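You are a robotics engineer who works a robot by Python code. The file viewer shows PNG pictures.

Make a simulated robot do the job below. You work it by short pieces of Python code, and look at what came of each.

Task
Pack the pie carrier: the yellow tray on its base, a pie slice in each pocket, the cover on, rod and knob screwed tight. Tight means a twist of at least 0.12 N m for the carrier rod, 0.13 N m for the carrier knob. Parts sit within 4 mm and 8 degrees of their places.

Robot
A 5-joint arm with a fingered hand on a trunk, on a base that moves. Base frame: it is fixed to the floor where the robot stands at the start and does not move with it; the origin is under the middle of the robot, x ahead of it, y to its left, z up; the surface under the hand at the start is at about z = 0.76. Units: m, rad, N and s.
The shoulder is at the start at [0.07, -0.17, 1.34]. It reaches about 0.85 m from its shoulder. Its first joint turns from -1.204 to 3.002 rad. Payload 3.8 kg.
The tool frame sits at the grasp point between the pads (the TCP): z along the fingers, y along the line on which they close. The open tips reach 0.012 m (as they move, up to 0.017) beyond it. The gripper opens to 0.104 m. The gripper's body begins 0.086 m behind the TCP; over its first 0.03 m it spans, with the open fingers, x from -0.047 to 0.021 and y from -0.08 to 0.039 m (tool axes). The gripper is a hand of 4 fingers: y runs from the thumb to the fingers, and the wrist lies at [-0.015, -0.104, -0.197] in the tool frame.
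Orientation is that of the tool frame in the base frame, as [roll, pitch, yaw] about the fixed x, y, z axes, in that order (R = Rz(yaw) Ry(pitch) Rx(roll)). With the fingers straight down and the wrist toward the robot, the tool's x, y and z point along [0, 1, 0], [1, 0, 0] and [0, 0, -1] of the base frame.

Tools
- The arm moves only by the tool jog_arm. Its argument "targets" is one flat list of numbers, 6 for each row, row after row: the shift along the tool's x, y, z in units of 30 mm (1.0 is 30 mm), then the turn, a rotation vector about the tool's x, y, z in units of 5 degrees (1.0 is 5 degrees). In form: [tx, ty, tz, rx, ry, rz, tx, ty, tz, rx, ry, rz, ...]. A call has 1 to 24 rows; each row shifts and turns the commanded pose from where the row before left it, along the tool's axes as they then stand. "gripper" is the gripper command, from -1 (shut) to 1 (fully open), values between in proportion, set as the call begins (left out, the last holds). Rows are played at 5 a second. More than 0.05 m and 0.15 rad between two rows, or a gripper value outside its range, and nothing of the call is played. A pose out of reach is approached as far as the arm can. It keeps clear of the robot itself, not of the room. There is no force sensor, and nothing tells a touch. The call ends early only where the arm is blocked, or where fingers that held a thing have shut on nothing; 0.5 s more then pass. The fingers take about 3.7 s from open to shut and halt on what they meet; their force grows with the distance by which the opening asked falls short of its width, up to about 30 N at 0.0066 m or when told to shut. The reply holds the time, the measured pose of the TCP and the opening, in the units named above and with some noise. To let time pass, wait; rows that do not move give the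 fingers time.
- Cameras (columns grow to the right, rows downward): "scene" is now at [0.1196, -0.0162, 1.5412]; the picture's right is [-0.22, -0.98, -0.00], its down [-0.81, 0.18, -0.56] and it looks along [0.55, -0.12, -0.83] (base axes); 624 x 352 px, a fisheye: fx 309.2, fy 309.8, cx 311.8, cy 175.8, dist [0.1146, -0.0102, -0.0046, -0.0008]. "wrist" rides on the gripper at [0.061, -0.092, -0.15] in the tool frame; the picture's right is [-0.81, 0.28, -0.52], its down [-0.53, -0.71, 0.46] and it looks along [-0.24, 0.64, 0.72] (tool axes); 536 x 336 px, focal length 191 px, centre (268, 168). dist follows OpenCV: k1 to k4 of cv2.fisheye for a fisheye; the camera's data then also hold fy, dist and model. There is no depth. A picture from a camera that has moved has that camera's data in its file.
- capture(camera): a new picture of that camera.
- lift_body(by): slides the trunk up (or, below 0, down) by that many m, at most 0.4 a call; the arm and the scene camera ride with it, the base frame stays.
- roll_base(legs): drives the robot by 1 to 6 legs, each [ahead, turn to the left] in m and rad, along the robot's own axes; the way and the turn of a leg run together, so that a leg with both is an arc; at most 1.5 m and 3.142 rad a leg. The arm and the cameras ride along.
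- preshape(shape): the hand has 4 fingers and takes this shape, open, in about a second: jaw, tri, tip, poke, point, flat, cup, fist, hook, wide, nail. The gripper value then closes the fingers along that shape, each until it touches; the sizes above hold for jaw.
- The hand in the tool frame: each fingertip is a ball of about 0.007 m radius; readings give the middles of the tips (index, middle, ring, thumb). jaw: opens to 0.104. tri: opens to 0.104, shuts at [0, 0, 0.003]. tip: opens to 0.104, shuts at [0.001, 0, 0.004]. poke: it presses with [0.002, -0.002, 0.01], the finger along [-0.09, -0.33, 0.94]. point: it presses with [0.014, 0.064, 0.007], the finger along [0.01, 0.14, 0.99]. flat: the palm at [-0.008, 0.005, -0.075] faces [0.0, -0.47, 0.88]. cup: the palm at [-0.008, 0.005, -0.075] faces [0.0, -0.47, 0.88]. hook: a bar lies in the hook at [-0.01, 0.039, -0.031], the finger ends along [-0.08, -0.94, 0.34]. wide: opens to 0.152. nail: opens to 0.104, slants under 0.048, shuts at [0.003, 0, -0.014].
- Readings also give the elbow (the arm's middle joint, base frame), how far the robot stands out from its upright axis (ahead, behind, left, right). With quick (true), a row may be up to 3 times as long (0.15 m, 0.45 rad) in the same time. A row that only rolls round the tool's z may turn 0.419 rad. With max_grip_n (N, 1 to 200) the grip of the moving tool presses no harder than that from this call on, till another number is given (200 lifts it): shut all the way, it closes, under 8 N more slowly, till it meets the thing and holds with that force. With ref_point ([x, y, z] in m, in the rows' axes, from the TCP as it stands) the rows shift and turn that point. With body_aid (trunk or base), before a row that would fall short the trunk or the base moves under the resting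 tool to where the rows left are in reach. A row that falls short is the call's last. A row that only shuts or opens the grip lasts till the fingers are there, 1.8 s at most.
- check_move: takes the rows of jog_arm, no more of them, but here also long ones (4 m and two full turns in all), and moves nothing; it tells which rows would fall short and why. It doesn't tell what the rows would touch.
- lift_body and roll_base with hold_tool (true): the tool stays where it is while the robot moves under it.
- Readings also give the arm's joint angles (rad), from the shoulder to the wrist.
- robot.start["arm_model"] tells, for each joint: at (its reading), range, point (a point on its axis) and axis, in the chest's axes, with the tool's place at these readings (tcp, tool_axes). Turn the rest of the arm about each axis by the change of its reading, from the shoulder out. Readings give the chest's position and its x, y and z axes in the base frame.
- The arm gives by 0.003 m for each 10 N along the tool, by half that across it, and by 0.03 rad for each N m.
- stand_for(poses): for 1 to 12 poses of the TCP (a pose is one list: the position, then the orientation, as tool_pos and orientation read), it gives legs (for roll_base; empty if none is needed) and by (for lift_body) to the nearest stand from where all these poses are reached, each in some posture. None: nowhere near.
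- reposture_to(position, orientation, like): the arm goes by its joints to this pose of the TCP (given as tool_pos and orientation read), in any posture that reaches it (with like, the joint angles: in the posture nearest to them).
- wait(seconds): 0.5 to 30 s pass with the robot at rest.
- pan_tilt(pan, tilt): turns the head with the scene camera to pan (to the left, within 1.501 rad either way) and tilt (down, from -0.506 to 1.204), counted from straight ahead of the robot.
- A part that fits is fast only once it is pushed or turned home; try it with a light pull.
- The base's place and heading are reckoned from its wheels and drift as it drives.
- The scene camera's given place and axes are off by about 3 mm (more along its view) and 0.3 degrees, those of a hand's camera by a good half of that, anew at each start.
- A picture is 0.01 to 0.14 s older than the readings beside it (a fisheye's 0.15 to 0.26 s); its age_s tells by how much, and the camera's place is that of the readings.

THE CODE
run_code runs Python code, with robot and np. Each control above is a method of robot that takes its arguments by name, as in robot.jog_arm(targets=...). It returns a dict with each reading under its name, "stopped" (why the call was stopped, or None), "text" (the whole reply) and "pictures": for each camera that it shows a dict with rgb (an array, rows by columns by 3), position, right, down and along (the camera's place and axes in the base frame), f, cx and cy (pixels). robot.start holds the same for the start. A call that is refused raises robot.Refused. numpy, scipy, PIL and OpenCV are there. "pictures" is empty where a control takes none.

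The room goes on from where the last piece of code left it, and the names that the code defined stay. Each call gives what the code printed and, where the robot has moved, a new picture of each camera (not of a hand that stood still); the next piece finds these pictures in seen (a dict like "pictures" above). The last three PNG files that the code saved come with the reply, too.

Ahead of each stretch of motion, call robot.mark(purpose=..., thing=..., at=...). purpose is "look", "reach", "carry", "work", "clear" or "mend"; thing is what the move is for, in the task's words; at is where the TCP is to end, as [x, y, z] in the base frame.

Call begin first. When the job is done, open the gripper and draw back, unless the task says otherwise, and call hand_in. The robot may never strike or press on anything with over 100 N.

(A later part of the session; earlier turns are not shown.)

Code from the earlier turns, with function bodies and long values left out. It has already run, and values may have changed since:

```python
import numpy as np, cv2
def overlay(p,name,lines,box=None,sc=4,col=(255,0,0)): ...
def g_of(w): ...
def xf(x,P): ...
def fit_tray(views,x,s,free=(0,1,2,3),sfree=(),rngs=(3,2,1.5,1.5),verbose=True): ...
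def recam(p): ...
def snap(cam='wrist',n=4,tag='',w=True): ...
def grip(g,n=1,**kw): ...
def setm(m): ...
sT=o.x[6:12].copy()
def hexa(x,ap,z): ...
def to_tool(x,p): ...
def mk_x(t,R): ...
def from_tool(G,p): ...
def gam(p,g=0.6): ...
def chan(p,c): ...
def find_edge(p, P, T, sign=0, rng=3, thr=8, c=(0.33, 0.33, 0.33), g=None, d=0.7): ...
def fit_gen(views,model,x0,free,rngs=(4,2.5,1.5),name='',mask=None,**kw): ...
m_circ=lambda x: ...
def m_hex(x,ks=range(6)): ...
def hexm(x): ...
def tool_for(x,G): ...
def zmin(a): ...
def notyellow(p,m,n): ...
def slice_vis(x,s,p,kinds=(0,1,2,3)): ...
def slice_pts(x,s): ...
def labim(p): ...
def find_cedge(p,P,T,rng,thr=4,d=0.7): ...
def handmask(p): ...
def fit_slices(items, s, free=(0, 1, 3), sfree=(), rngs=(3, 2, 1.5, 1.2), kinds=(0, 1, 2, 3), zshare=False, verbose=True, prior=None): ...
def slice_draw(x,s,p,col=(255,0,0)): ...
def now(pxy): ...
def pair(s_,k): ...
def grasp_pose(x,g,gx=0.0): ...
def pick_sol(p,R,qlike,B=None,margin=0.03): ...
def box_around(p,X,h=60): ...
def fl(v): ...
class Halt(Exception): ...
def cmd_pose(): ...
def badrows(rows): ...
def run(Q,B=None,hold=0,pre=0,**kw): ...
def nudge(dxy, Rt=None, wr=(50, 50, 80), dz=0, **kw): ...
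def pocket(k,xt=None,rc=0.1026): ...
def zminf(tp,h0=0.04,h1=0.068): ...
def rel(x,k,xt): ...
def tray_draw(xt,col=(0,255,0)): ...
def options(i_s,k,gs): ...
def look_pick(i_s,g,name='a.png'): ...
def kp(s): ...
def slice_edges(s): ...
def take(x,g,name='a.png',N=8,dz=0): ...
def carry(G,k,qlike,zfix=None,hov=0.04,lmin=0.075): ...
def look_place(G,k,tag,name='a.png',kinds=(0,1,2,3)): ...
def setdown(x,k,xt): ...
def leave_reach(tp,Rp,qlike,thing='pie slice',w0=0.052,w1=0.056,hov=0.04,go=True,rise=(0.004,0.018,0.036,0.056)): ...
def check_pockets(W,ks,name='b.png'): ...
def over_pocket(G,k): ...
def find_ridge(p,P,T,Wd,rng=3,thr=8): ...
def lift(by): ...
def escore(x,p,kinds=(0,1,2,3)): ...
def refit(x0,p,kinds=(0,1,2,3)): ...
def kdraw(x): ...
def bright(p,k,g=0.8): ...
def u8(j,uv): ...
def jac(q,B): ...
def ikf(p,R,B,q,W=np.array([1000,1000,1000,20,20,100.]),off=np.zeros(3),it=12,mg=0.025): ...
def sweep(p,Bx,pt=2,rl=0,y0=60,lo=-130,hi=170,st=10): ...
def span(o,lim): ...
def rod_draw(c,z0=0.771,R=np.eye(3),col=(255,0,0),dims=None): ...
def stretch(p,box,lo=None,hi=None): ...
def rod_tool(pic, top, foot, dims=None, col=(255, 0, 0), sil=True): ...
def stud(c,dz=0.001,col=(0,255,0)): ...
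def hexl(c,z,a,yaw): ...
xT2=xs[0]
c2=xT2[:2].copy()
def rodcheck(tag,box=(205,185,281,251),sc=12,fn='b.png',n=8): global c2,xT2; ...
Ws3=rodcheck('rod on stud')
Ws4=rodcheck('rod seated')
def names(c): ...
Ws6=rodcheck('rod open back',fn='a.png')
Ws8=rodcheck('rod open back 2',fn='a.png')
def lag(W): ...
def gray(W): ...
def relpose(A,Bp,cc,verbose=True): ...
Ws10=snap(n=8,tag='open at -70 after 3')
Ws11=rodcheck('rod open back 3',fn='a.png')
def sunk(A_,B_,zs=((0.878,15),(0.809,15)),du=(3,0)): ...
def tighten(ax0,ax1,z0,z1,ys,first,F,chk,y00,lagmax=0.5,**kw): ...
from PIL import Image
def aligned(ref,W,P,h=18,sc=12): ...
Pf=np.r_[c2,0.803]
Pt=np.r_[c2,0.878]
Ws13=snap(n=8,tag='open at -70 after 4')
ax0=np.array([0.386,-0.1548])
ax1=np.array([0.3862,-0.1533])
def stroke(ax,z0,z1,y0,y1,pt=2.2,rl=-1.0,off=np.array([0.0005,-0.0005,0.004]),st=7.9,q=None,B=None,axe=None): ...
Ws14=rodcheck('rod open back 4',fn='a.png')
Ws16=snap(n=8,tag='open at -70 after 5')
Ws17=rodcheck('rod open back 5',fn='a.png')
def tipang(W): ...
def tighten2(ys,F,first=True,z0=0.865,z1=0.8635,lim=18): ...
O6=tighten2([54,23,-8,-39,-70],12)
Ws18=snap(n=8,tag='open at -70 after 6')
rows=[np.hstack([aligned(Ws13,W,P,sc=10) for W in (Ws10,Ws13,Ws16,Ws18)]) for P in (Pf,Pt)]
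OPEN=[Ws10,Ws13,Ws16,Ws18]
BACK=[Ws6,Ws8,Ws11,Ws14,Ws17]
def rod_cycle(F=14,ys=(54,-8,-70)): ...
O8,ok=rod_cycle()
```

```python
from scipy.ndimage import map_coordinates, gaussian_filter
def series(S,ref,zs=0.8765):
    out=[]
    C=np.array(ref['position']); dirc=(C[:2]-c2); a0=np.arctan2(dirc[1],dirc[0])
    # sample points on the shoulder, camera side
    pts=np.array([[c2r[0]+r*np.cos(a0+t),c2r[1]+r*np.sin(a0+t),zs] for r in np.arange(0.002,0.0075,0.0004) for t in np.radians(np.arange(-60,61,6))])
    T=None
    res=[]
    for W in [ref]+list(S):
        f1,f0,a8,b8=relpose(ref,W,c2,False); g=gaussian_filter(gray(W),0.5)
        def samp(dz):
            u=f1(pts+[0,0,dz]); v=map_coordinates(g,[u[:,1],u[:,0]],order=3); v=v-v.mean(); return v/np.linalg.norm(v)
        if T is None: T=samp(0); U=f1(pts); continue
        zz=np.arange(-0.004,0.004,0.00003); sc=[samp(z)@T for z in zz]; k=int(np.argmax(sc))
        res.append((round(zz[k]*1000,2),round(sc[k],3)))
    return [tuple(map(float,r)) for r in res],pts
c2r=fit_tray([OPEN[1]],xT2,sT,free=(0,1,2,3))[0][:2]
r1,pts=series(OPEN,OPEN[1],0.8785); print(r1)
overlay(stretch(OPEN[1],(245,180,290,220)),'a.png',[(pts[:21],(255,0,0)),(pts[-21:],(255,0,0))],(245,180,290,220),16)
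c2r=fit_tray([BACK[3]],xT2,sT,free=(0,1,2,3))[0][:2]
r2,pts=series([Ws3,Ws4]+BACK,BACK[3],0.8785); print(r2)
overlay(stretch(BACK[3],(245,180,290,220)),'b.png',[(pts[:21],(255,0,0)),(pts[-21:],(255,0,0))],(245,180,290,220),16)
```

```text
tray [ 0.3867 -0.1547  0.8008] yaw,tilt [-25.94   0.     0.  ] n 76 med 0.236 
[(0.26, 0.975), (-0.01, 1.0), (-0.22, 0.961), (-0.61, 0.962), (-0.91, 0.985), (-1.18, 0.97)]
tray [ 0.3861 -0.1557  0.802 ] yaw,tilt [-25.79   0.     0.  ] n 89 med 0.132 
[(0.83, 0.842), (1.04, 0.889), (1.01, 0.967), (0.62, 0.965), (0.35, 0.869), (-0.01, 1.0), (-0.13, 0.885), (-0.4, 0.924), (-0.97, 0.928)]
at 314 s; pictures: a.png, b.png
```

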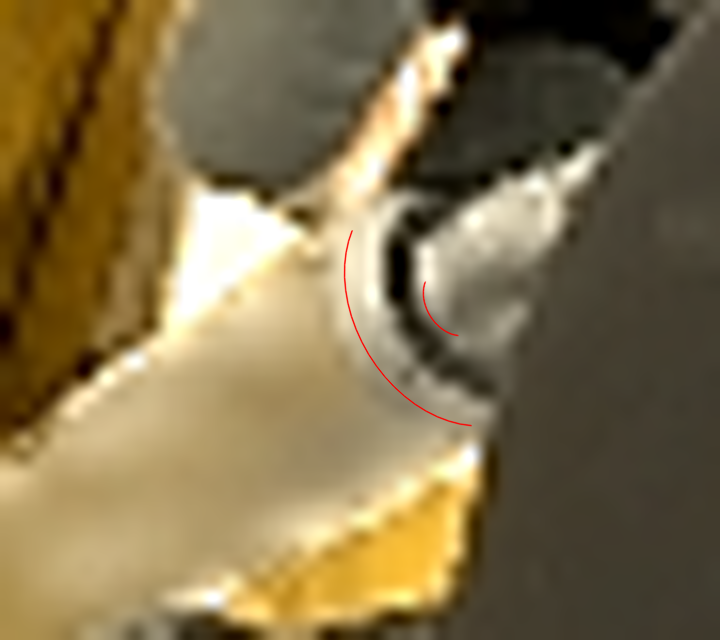

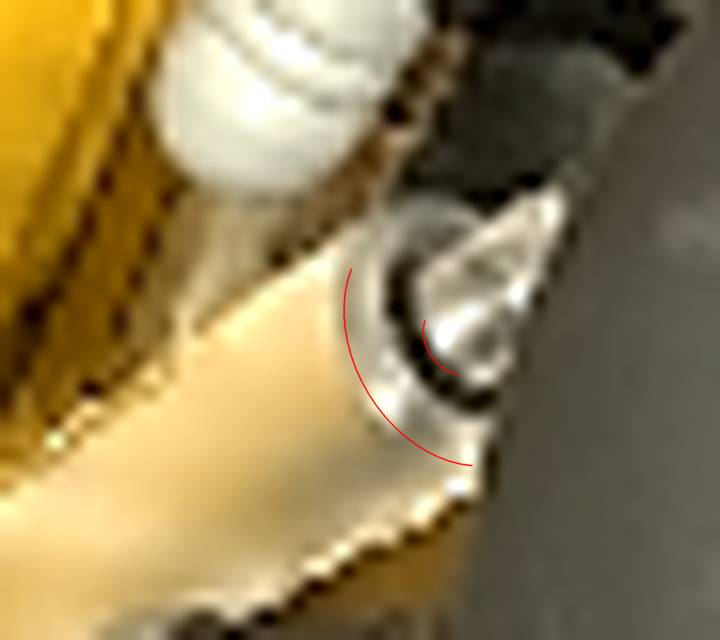

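```python
c2r=np.array([0.3867,-0.1547])
O9,ok=rod_cycle(); print(ok)
if ok: print(series(OPEN,OPEN[1],0.8785)[0])
```

```text
t 318.4 stopped: None | pos [0.3855, -0.1544, 0.865] ypr [53.92  2.33 -1.15] w 0.0241 q [-0.895  1.246  1.768 -0.169  1.18 ] B [-0.1504 -0.0972  0.8713  1.3654]
  err mm [-1.1  0.4 -0. ] deg [ 0.05 -0.24 -0.09]
tray [ 0.3854 -0.1555  0.8025] yaw,tilt [-25.81   0.     0.  ] n 96 med 0.132 
foot-hub [ -0.1918   0.4077 -11.5548] top-hub [-0.4157  0.7478 62.5131] yaw [53.9139  2.2108 -1.1468]
n 282 med 0.151 tcp shift mm [-1.07  0.17 -0.09] rot deg [-0.193 -0.196 -0.085]
  z 0.878 obs [0.7634 0.1133] pred [1.0959 0.096 ] dz mm -0.39
t 321.6 stopped: None | pos [0.3872, -0.1547, 0.8637] ypr [-8.15  1.87 -1.09] w 0.0067 q [-0.569  0.84   1.967 -1.206  1.546] B [-0.1501 -0.097   0.8713  1.3657]
  err mm [ 0.8 -0.2 -0.6] deg [-0.11 -0.   -0.15]
tray [ 0.3854 -0.1542  0.8031] yaw,tilt [-25.91   0.     0.  ] n 86 med 0.158 
foot-hub [  0.9898  -0.2318 -13.4725] top-hub [ 1.614  -0.01   60.5934] yaw [-8.0315  1.8671 -1.0892]
>>> yaw -8 lag (array([-0.118 , -0.0168, -0.0288]), array([-0.067 , -0.0393, -0.8265])) tray turned -0.1
   rod in tool [ 0.4 -2. ] angles [ 47. 132. -99.] dist [12.3 12.7 12.5] tips [[8.8, 6.9], [-8.1, 7.5], [-1.5, -14.4]]
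t 324.1 stopped: None | pos [0.3865, -0.1547, 0.8636] ypr [-69.91   1.75  -1.26] w 0.0056 q [-0.134  0.581  1.737 -1.958  2.058] B [-0.1502 -0.0976  0.8712  1.3658]
  err mm [ 0.6 -0.9  0.1] deg [-0.15  0.12  0.09]
tray [ 0.3872 -0.1546  0.8021] yaw,tilt [-26.   0.   0.] n 68 med 0.166 
foot-hub [ -1.1439   0.5424 -12.5259] top-hub [-0.4017  0.266  61.5388] yaw [-70.0168   1.9242  -1.3185]
>>> yaw -70 lag (array([-0.343 ,  0.1194, -0.0255]), array([ 1.0022, -1.2544,  0.6611])) tray turned -0.19
   rod in tool [ 0.9 -0. ] angles [ 37. 134. -95.] dist [11.8 13.3 12.9] tips [[10.3, 7.1], [-8.3, 9.6], [-0.3, -12.9]]
   rod in tool [ 0.9 -0. ] angles [ 37. 134. -95.] dist [11.8 13.3 12.9] tips [[10.3, 7.1], [-8.3, 9.6], [-0.3, -12.9]]
t 326.0 stopped: None | pos [0.385, -0.1537, 0.8625] ypr [-69.97   1.81  -1.09] w 0.024 q [-0.134  0.579  1.738 -1.958  2.058] B [-0.1505 -0.097   0.8715  1.3657]
  tips [[0.0088, 0.0196, 0.0037], [-0.0091, 0.0196, 0.0045], [-0.0257, -0.0064, -0.0558], [-0.0001, -0.0212, 0.0025]]
n 378 med 0.087 tcp shift mm [-0.41  1.15 -0.18] rot deg [0.11  0.026 0.12 ]
n 380 med 0.083 tcp shift mm [ 0.13  0.6  -0.59] rot deg [0.081 0.316 0.133]
  z 0.878 obs [ 0.5479 -0.2842] pred [ 0.862  -0.4434] dz mm -0.48
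n 380 med 0.071 tcp shift mm [-0.18  0.24 -0.57] rot deg [ 0.041  0.245 -0.032]
  z 0.878 obs [-0.4854  0.088 ] pred [ 0.3942 -0.4768] dz mm -1.41
True
[(0.26, 0.975), (-0.01, 1.0), (-0.25, 0.961), (-0.61, 0.961), (-0.91, 0.984), (-1.18, 0.97), (-1.6, 0.973)]
at 327 s; pictures: scene, wrist, a.png, b.png
```

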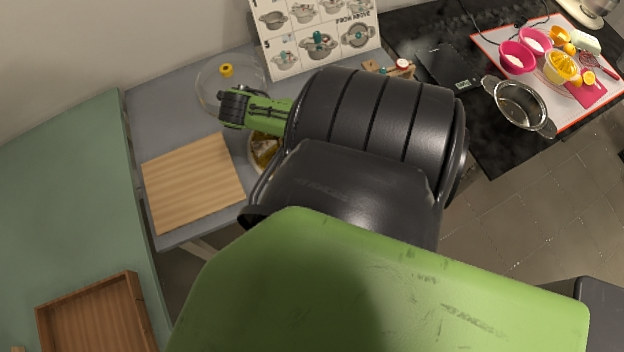

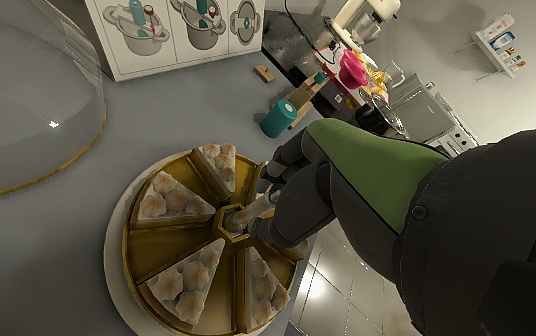

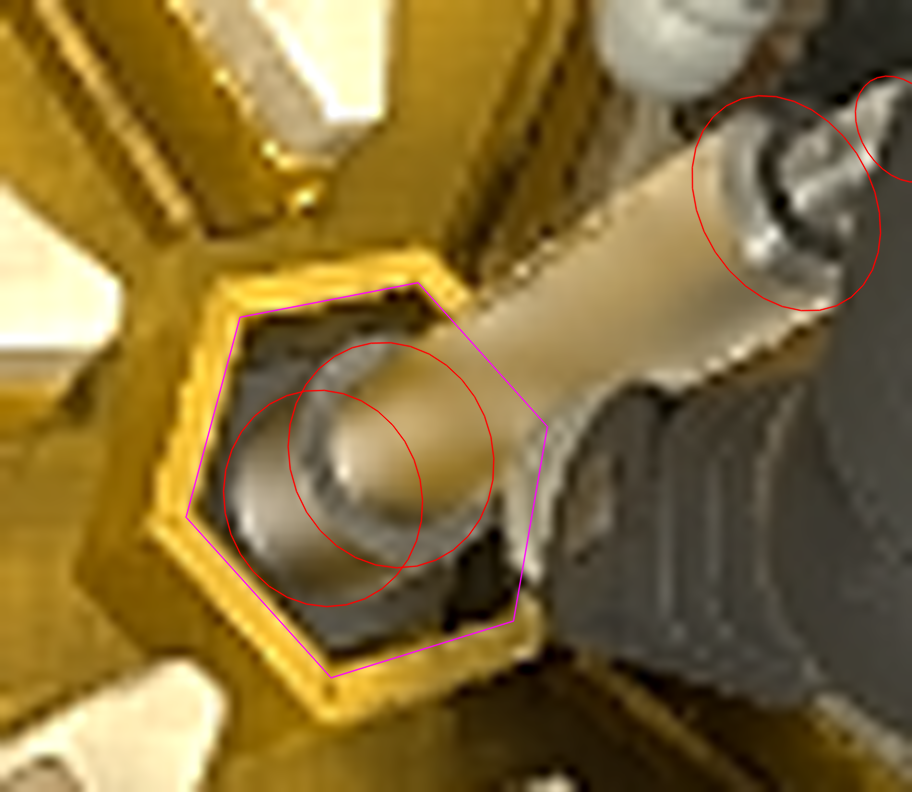

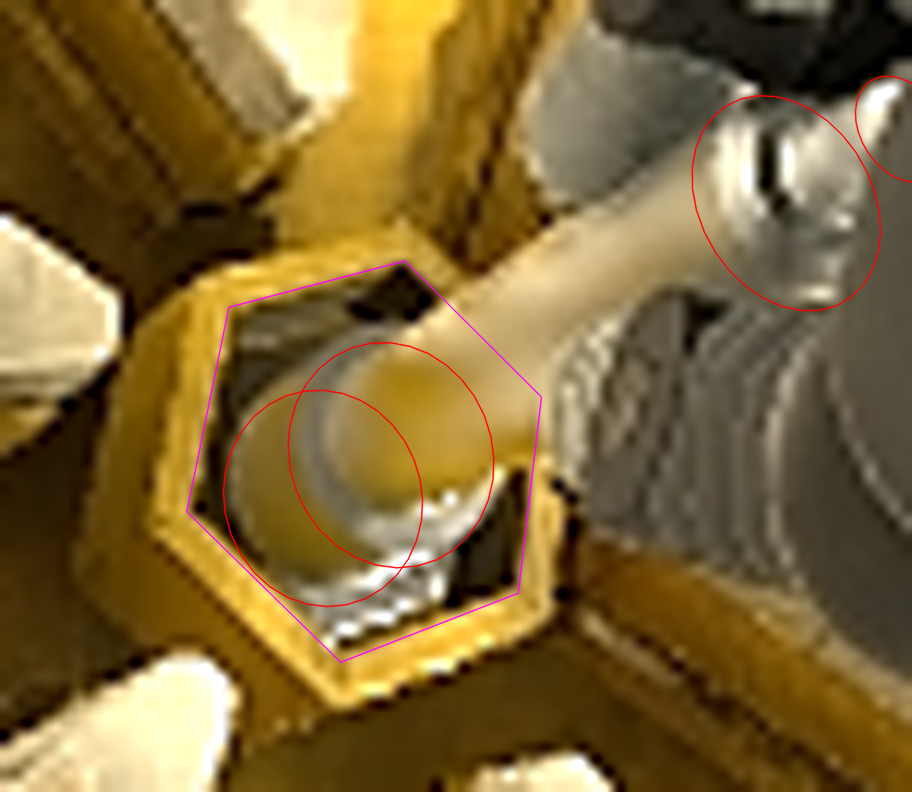

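```python
O10,ok=rod_cycle(ys=(54,23,-23,-70)); print(ok)
if ok: print(series(OPEN,OPEN[1],0.8785)[0])
```

```text
t 330.3 stopped: None | pos [0.3861, -0.1532, 0.864] ypr [53.98  3.18 -1.03] w 0.0246 q [-0.883  1.229  1.759 -0.155  1.162] B [-0.1508 -0.0973  0.8713  1.3653]
  err mm [-0.4  1.6 -1.1] deg [ 0.24  0.03 -0.01]
tray [ 0.3847 -0.1553  0.8024] yaw,tilt [-25.88   0.     0.  ] n 90 med 0.152 
foot-hub [  1.6514   2.7082 -12.5688] top-hub [ 0.9629  2.2874 61.4958] yaw [53.8675  2.8982 -1.09  ]
n 297 med 0.214 tcp shift mm [ 1.26  1.41 -1.04] rot deg [ 0.667 -0.479 -0.021]
  z 0.878 obs [-0.2226  1.0555] pred [0.0532 1.0211] dz mm -0.34
t 332.4 stopped: None | pos [0.3867, -0.1548, 0.8643] ypr [23.07  1.87 -0.92] w 0.0047 q [-0.785  1.079  1.915 -0.688  1.421] B [-0.1507 -0.0972  0.8713  1.3652]
  err mm [ 0.2 -0.1 -0.3] deg [-0.01  0.25  0.08]
tray [ 0.3856 -0.155   0.8025] yaw,tilt [-25.8   0.    0. ] n 87 med 0.12 
foot-hub [  0.1624   0.329  -12.3683] top-hub [ 0.6693  0.637  61.6983] yaw [23.0745  1.8672 -0.9172]
>>> yaw 23 lag (array([-0.0109,  0.2703,  0.0806]), array([-0.7625,  0.1167,  0.2484])) tray turned 0.02
   rod in tool [ 0.2 -1.3] angles [  46.  136. -100.] dist [11.1 13.9 12. ] tips [[7.9, 6.7], [-9.7, 8.4], [-1.8, -13.1]]
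t 334.6 stopped: None | pos [0.3855, -0.1542, 0.8648] ypr [-23.18   1.01  -0.86] w 0.0048 q [-0.464  0.756  1.955 -1.429  1.644] B [-0.1501 -0.0969  0.8713  1.3652]
  err mm [-0.9  0.2  0.7] deg [ 0.03 -0.02 -0.18]
tray [ 0.3856 -0.1539  0.8028] yaw,tilt [-25.81   0.     0.  ] n 75 med 0.131 
foot-hub [ -1.6721   0.9114 -12.005 ] top-hub [-0.0764  0.3255 62.0444] yaw [-23.0051   1.0079  -0.9169]
>>> yaw -23 lag (array([-0.0308, -0.0235, -0.0064]), array([-0.6956,  0.7038,  1.1393])) tray turned 0.0
   rod in tool [ 0.3 -0.2] angles [ 47. 139. -99.] dist [12.7 13.2 13.1] tips [[8.9, 9.1], [-9.7, 8.4], [-1.8, -13.1]]
t 336.6 stopped: None | pos [0.3851, -0.1545, 0.8644] ypr [-70.08   1.87  -1.2 ] w 0.0041 q [-0.136  0.581  1.744 -1.965  2.061] B [-0.1484 -0.0944  0.8712  1.3637]
  err mm [-0.8 -0.7  0.9] deg [-0.2   0.05 -0.08]
tray [ 0.3866 -0.1549  0.8019] yaw,tilt [-26.   0.   0.] n 74 med 0.175 
foot-hub [ -1.7932   1.1846 -11.4646] top-hub [-1.165   0.7881 62.6007] yaw [-70.0218   1.867   -1.2039]
>>> yaw -70 lag (array([-0.196 ,  0.0508, -0.0096]), array([-0.4145, -0.4231,  0.0425])) tray turned -0.19
   rod in tool [1.4 0.7] angles [  41.  140. -100.] dist [11.3 12.4 13. ] tips [[9.9, 8.2], [-8.1, 8.6], [-0.8, -12.1]]
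   rod in tool [1.4 0.7] angles [  41.  140. -100.] dist [11.3 12.4 13. ] tips [[9.9, 8.2], [-8.1, 8.6], [-0.8, -12.1]]
t 338.4 stopped: None | pos [0.3848, -0.1535, 0.8652] ypr [-69.91   1.92  -1.15] w 0.0241 q [-0.134  0.581  1.745 -1.965  2.059] B [-0.1495 -0.0954  0.8713  1.3644]
  tips [[0.0093, 0.0197, 0.0039], [-0.0085, 0.02, 0.0042], [-0.0255, -0.0072, -0.0558], [-0.0002, -0.0209, 0.0035]]
n 379 med 0.056 tcp shift mm [-0.29  0.83  0.91] rot deg [ 0.048 -0.05   0.013]
n 378 med 0.082 tcp shift mm [-0.6   0.06  1.57] rot deg [-0.072 -0.175 -0.092]
  z 0.878 obs [-1.283   0.0568] pred [-1.4187  0.0298] dz mm 0.13
n 380 med 0.083 tcp shift mm [-0.75  0.28  1.04] rot deg [-0.026  0.09  -0.129]
  z 0.878 obs [-1.8658  0.0671] pred [-1.0312 -0.3843] dz mm -1.28
True
[(0.26, 0.975), (-0.01, 1.0), (-0.22, 0.961), (-0.61, 0.962), (-0.91, 0.984), (-1.18, 0.97), (-1.6, 0.973), (-1.84, 0.972)]
at 339 s; pictures: scene, wrist, a.png, b.png
```

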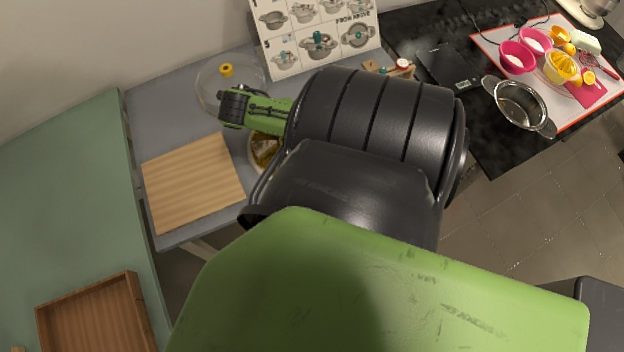

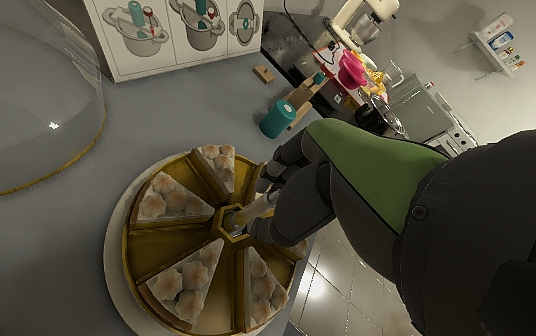

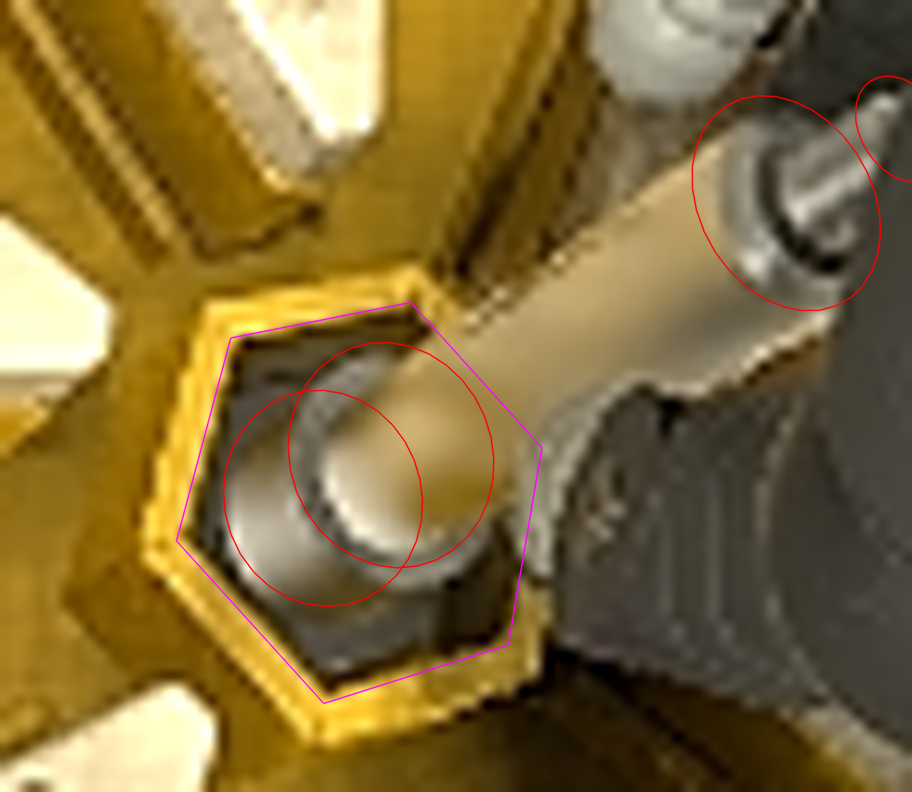

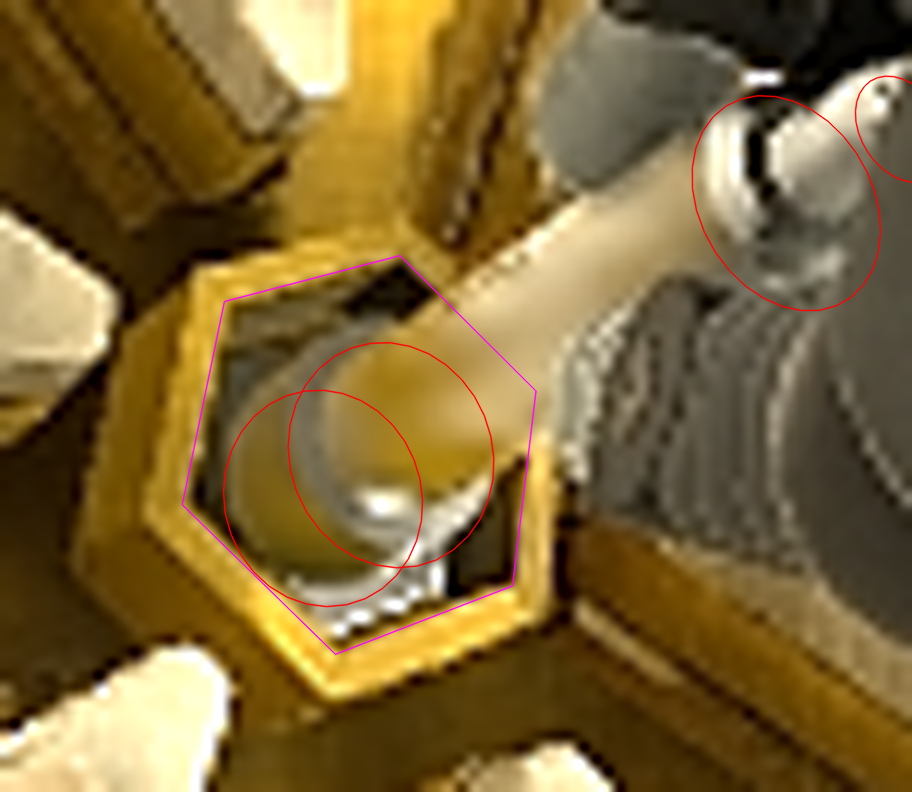

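```python
def rodview(W,dz,fn,box=(210,185,286,251)):
    xs=fit_tray([W],xT2,sT,free=(0,1,2,3))[0]; c=xs[:2]
    L=rod_draw(c,xs[2]+dz)+[(hexl(c,xs[2],0.0173,xs[3]),(255,0,255)),(hexl(c,xs[2]-0.011,0.0155,xs[3]),(0,128,255))]
    overlay(stretch(W,box),fn,L,box,12)
rodview(BACK[-1],-0.011,'a.png'); rodview(OPEN[-1],-0.011,'b.png'); rodview(O10[1],-0.011,'c.png')
```

```text
tray [ 0.3846 -0.1553  0.8024] yaw,tilt [-25.89   0.     0.  ] n 89 med 0.159 
tray [ 0.3866 -0.1549  0.8017] yaw,tilt [-25.96   0.     0.  ] n 63 med 0.178 
tray [ 0.3856 -0.1539  0.8028] yaw,tilt [-25.81   0.     0.  ] n 75 med 0.129
at 339 s; pictures: a.png, b.png, c.png
```

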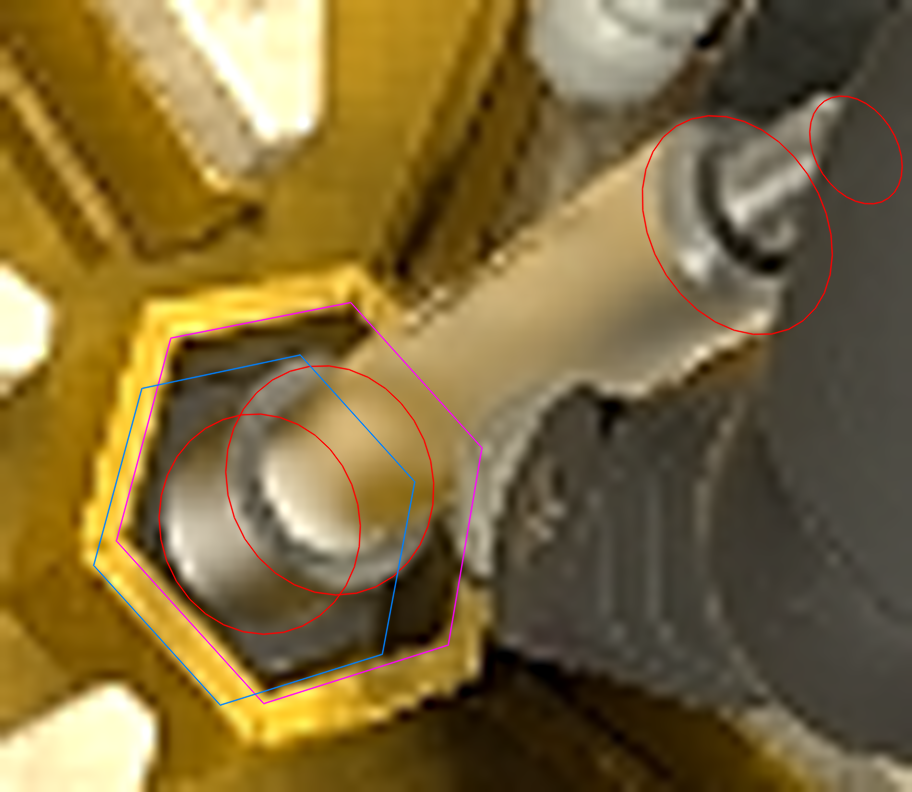

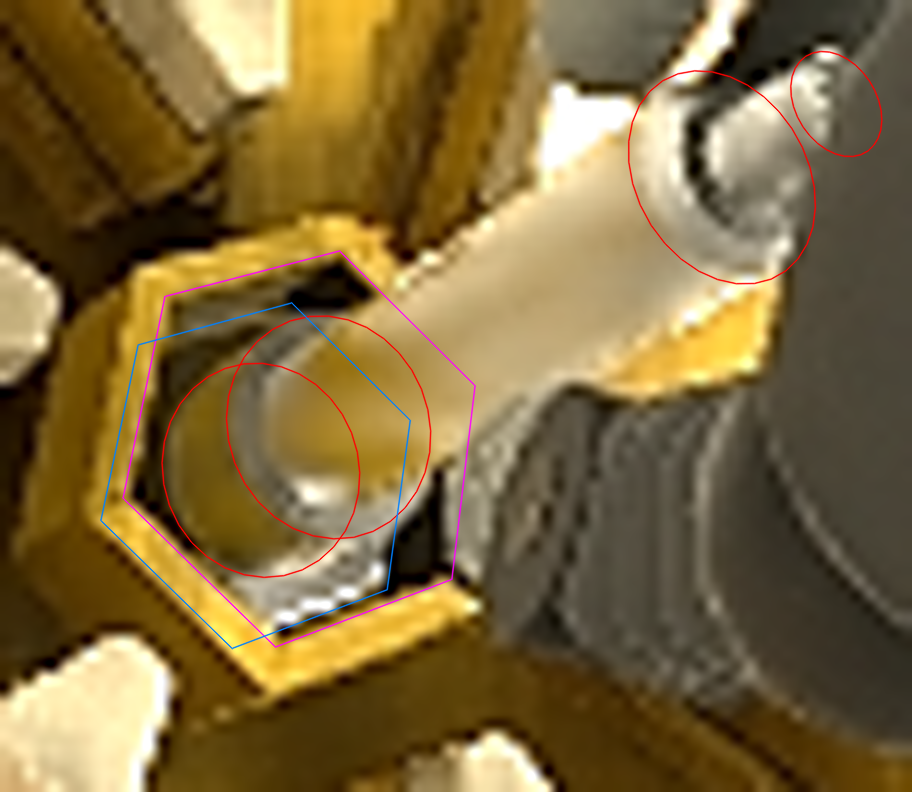

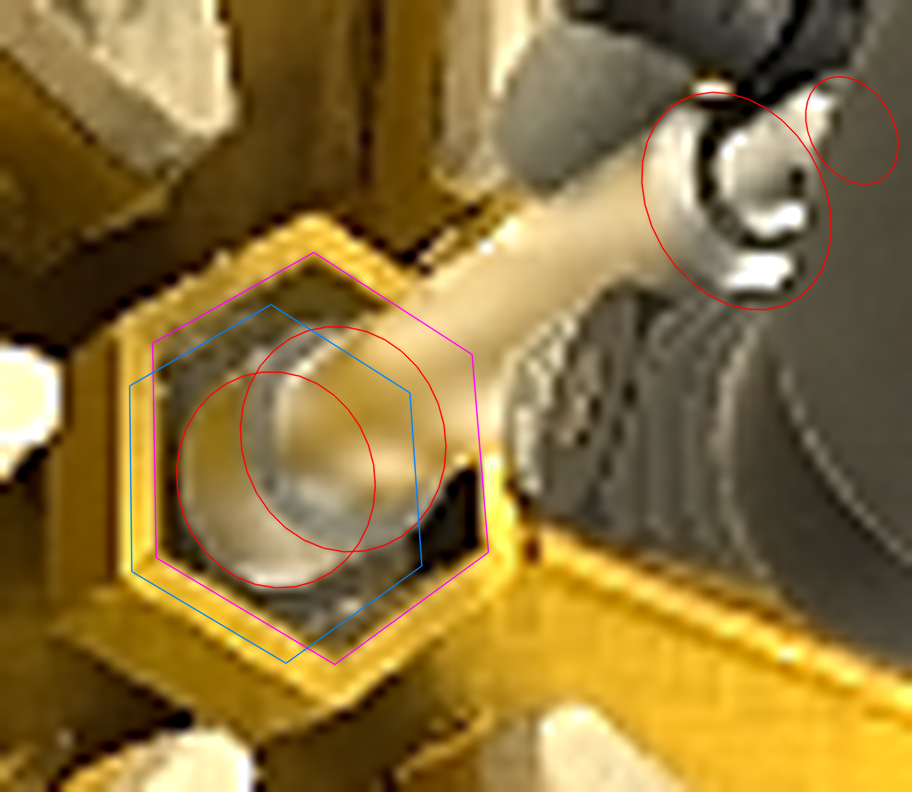

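```python
import io,contextlib
def quiet(f,*a,keep=('>>>','rod in tool','stopped: [^N]'),**k):
    s=io.StringIO()
    try:
        with contextlib.redirect_stdout(s): r=f(*a,**k)
    finally:
        import re
        for l in s.getvalue().splitlines():
            if any(re.search(x,l) for x in keep) or 'tcp shift' in l: print(l)
    return r
O11,ok=quiet(rod_cycle,ys=(54,-8,-70)); print(ok)
if ok: print(series(OPEN[-4:],OPEN[1],0.8785)[0], series(OPEN[-4:],OPEN[-4],0.8775)[0])
```

```text
n 251 med 0.177 tcp shift mm [-0.76 -1.3   0.85] rot deg [-0.591  0.409 -0.061]
>>> yaw -8 lag (array([ 0.1806,  0.0471, -0.1016]), array([0.6859, 0.0596, 0.9471])) tray turned -0.2
   rod in tool [ 0.3 -1. ] angles [  43.  131. -102.] dist [12.8 13.1 11.9] tips [[9.7, 7.6], [-8.2, 8.9], [-2.1, -12.7]]
>>> yaw -70 lag (array([ 0.0706, -0.2079, -0.0316]), array([-0.4349, -0.815 ,  1.5034])) tray turned -0.31
   rod in tool [0.9 0.7] angles [ 50. 138. -99.] dist [11.8 12.2 13.7] tips [[8.5, 9.8], [-8.2, 8.9], [-1.2, -12.8]]
   rod in tool [0.9 0.7] angles [ 50. 138. -99.] dist [11.8 12.2 13.7] tips [[8.5, 9.8], [-8.2, 8.9], [-1.2, -12.8]]
n 382 med 0.088 tcp shift mm [-0.24  0.84 -0.9 ] rot deg [0.043 0.138 0.014]
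n 375 med 0.091 tcp shift mm [ 0.59  0.23 -1.66] rot deg [ 0.213 -0.06  -0.032]
n 379 med 0.077 tcp shift mm [-0.16  0.51 -0.62] rot deg [ 0.186  0.027 -0.162]
True
[(-1.18, 0.97), (-1.6, 0.973), (-1.84, 0.973), (-2.32, 0.978)] [(-0.01, 1.0), (-0.46, 0.97), (-0.64, 0.985), (-1.18, 0.969)]
at 351 s; pictures: scene, wrist, a.png, b.png
```

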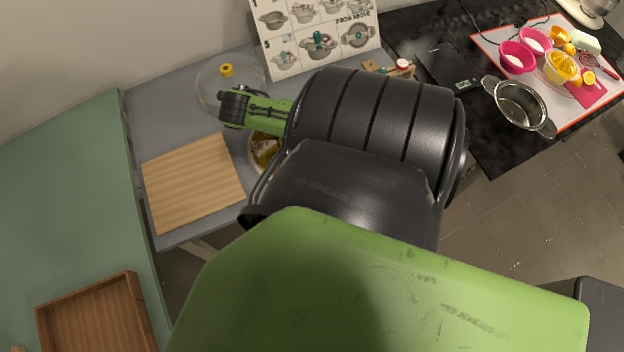

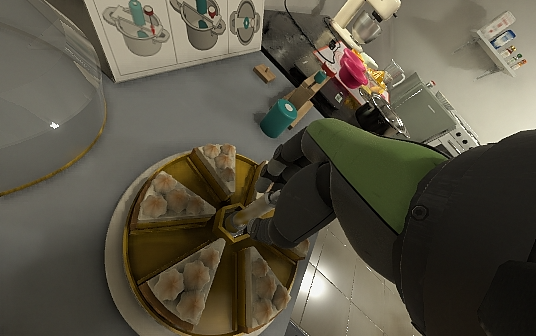

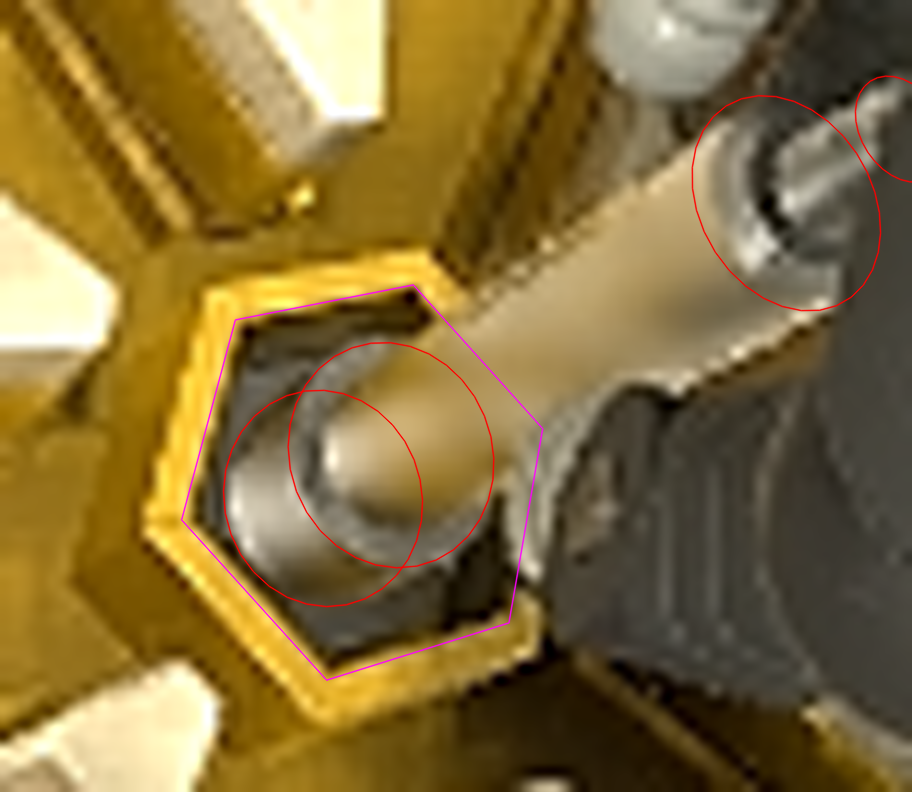

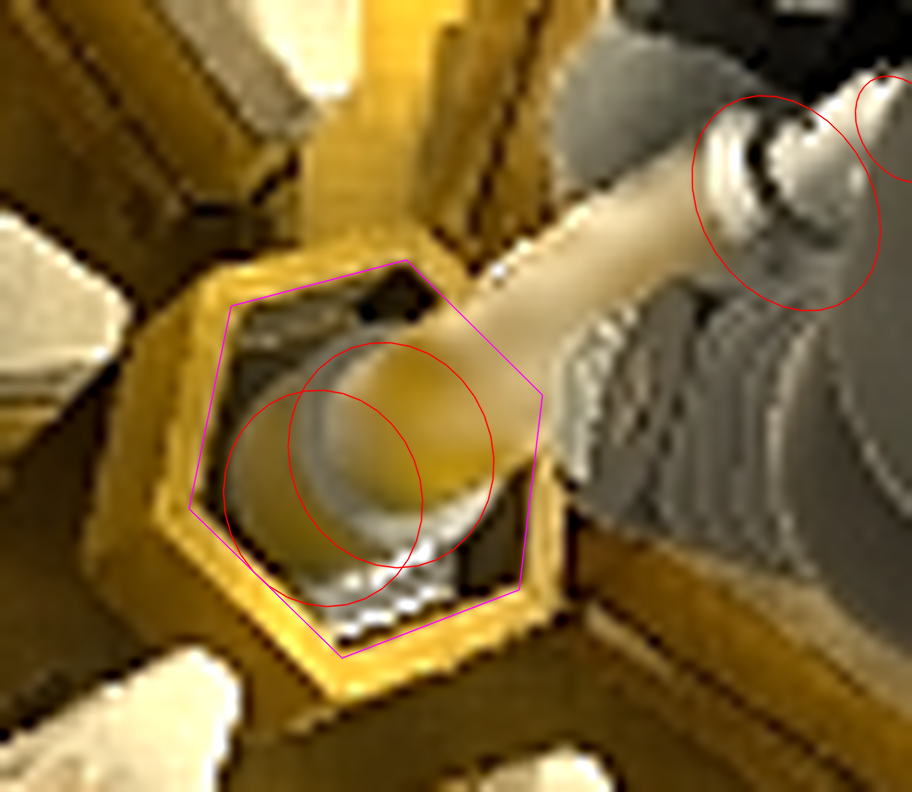

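```python
O12,ok=quiet(rod_cycle,ys=(54,-8,-70)); print(ok)
if ok: print(series(OPEN[-4:],OPEN[1],0.8785)[0], series(OPEN[-4:],OPEN[-4],0.877)[0])
```

```text
n 301 med 0.202 tcp shift mm [ 1.03  0.64 -0.44] rot deg [ 0.53 -0.28  0.2 ]
>>> yaw -8 lag (array([-0.1401,  0.1696,  0.0093]), array([ 0.5114,  0.5304, -1.4437])) tray turned 0.02
   rod in tool [-1.  -1.1] angles [ 41. 128. -87.] dist [11.7 12.9 13.2] tips [[7.9, 6.5], [-9.0, 9.0], [-0.3, -14.3]]
>>> yaw -70 lag (array([-0.1366,  0.0824,  0.0334]), array([ 2.0192, -1.0227,  0.4639])) tray turned -0.12
   rod in tool [-0.5 -0.2] angles [ 37. 133. -85.] dist [12.3 12.5 12.9] tips [[9.3, 7.2], [-9.0, 9.0], [0.5, -13.0]]
   rod in tool [-0.5 -0.2] angles [ 37. 133. -85.] dist [12.3 12.5 12.9] tips [[9.3, 7.2], [-9.0, 9.0], [0.5, -13.0]]
n 379 med 0.101 tcp shift mm [-1.7   0.89 -0.56] rot deg [0.094 0.048 0.075]
n 381 med 0.069 tcp shift mm [0.33 0.06 0.29] rot deg [-0.084  0.204  0.129]
n 380 med 0.083 tcp shift mm [ 0.13  0.55 -0.43] rot deg [ 0.097  0.22  -0.029]
True
[(-1.6, 0.973), (-1.84, 0.972), (-2.32, 0.978), (-2.62, 0.982)] [(-0.01, 1.0), (-0.25, 0.971), (-0.73, 0.965), (-0.97, 0.981)]
at 362 s; pictures: scene, wrist, a.png, b.png
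```

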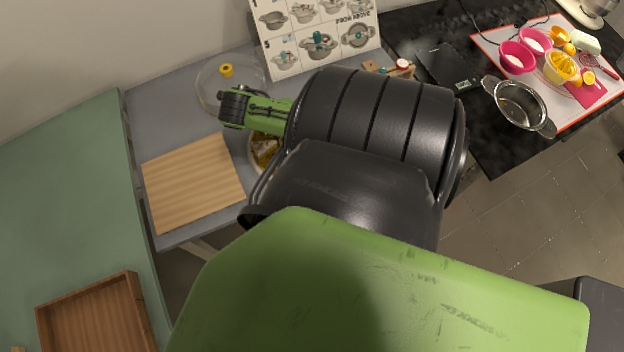

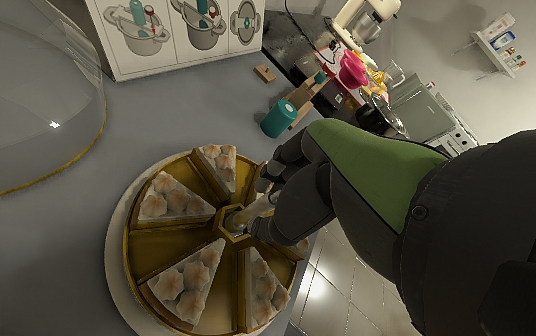

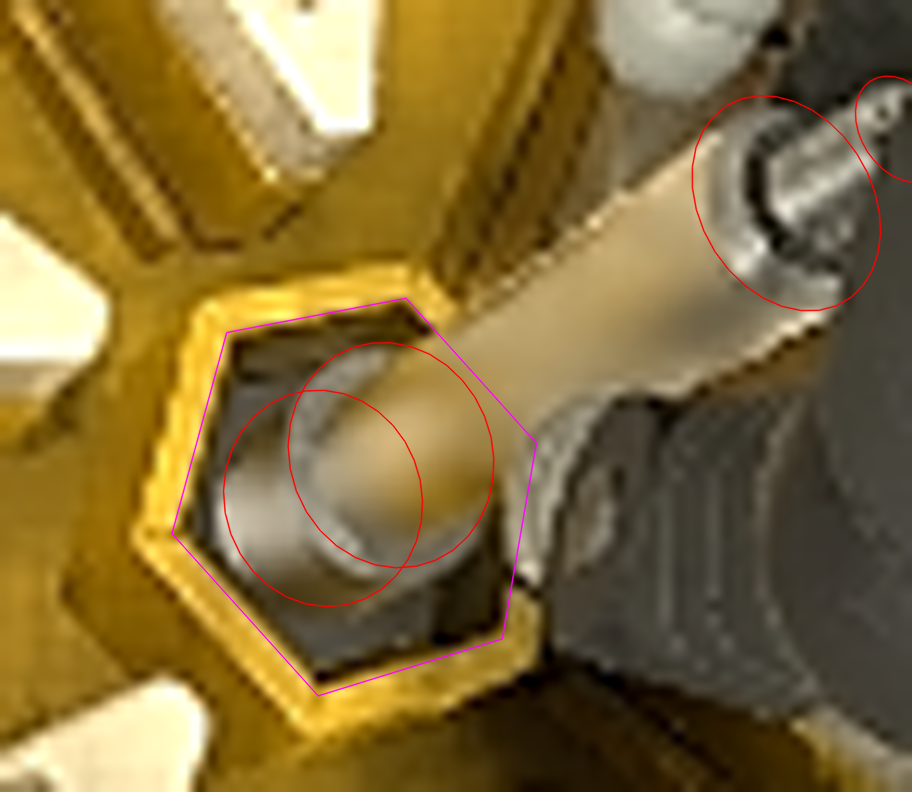

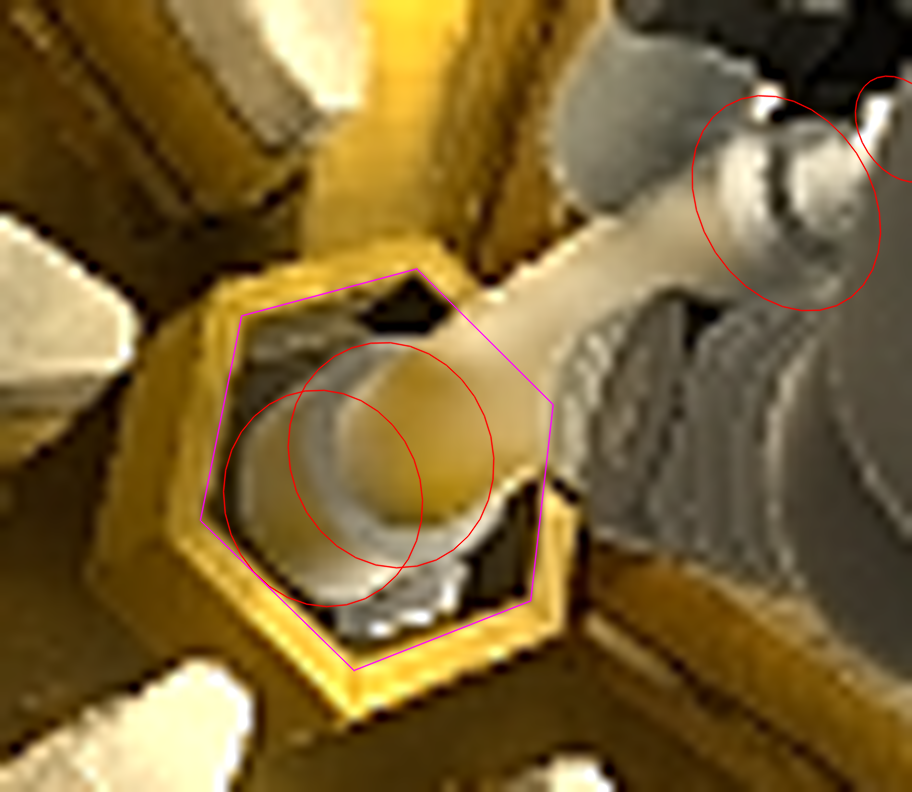

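```python
for k in range(2):
    Ol,ok=quiet(rod_cycle,ys=(54,-8,-70)); print(ok)
    if not ok: break
    s1=series(OPEN[-4:],OPEN[1],0.8785)[0]; s2=series(OPEN[-4:],OPEN[-3],0.8765)[0]; print(s1,s2)
    if (s1[-2][0]-s1[-1][0]+s2[-2][0]-s2[-1][0])/2<0.2: break
```

```text
n 281 med 0.138 tcp shift mm [-0.51 -0.08 -0.69] rot deg [-0.031  0.413 -0.25 ]
>>> yaw -8 lag (array([0.107 , 0.0767, 0.1318]), array([-0.5649, -0.2151,  1.108 ])) tray turned -0.08
   rod in tool [-0.3 -0.6] angles [ 34. 133. -89.] dist [11.4 12.1 12.6] tips [[9.2, 5.7], [-8.5, 8.3], [-0.1, -13.2]]
>>> yaw -70 lag (array([ 0.1564, -0.1362, -0.0413]), array([0.2996, 0.2975, 0.1645])) tray turned -0.08
   rod in tool [0.2 0.7] angles [ 41. 133. -91.] dist [11.8 12.9 13.9] tips [[9.1, 8.5], [-8.5, 10.2], [-0.1, -13.2]]
   rod in tool [0.2 0.7] angles [ 41. 133. -91.] dist [11.8 12.9 13.9] tips [[9.1, 8.5], [-8.5, 10.2], [-0.1, -13.2]]
n 378 med 0.093 tcp shift mm [-1.08 -0.63 -0.33] rot deg [-0.009  0.065  0.193]
n 378 med 0.115 tcp shift mm [-0.52 -1.24 -0.1 ] rot deg [-0.114 -0.273 -0.08 ]
n 380 med 0.074 tcp shift mm [-0.35 -0.59 -0.38] rot deg [-0.016 -0.041 -0.114]
True
[(-1.84, 0.973), (-2.32, 0.978), (-2.62, 0.982), (-2.89, 0.981)] [(0.56, 0.969), (-0.01, 1.0), (-0.28, 0.967), (-0.43, 0.949)]
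n 286 med 0.165 tcp shift mm [ 0.35 -1.32  1.  ] rot deg [-0.385  0.247  0.245]
>>> yaw -8 lag (array([-0.0179, -0.1274, -0.0517]), array([-0.066 ,  0.5438, -0.7052])) tray turned -0.03
   rod in tool [ 0.7 -1.4] angles [ 52. 136. -90.] dist [13.6 13.5 12.9] tips [[9.1, 9.3], [-9.0, 8.0], [0.7, -14.3]]
>>> yaw -70 lag (array([-0.26  ,  0.1693,  0.2067]), array([ 0.5333, -2.0254,  0.0255])) tray turned -0.08
   rod in tool [0.9 0.1] angles [ 48. 141. -99.] dist [12.3 12.6 12.6] tips [[9.1, 9.3], [-9.0, 8.0], [-1.1, -12.3]]
   rod in tool [0.9 0.1] angles [ 48. 141. -99.] dist [12.3 12.6 12.6] tips [[9.1, 9.3], [-9.0, 8.0], [-1.1, -12.3]]
n 380 med 0.075 tcp shift mm [-0.13  0.85  0.02] rot deg [ 0.079 -0.017  0.012]
n 382 med 0.085 tcp shift mm [0.35 0.56 0.3 ] rot deg [-0.051  0.205  0.105]
n 380 med 0.062 tcp shift mm [ 0.   -0.08 -0.1 ] rot deg [-0.067  0.151 -0.007]
True
[(-2.32, 0.977), (-2.62, 0.982), (-2.89, 0.981), (-3.19, 0.979)] [(0.32, 0.96), (-0.01, 1.0), (-0.25, 0.954), (-0.58, 0.97)]
at 385 s; pictures: scene, wrist, a.png, b.png
```

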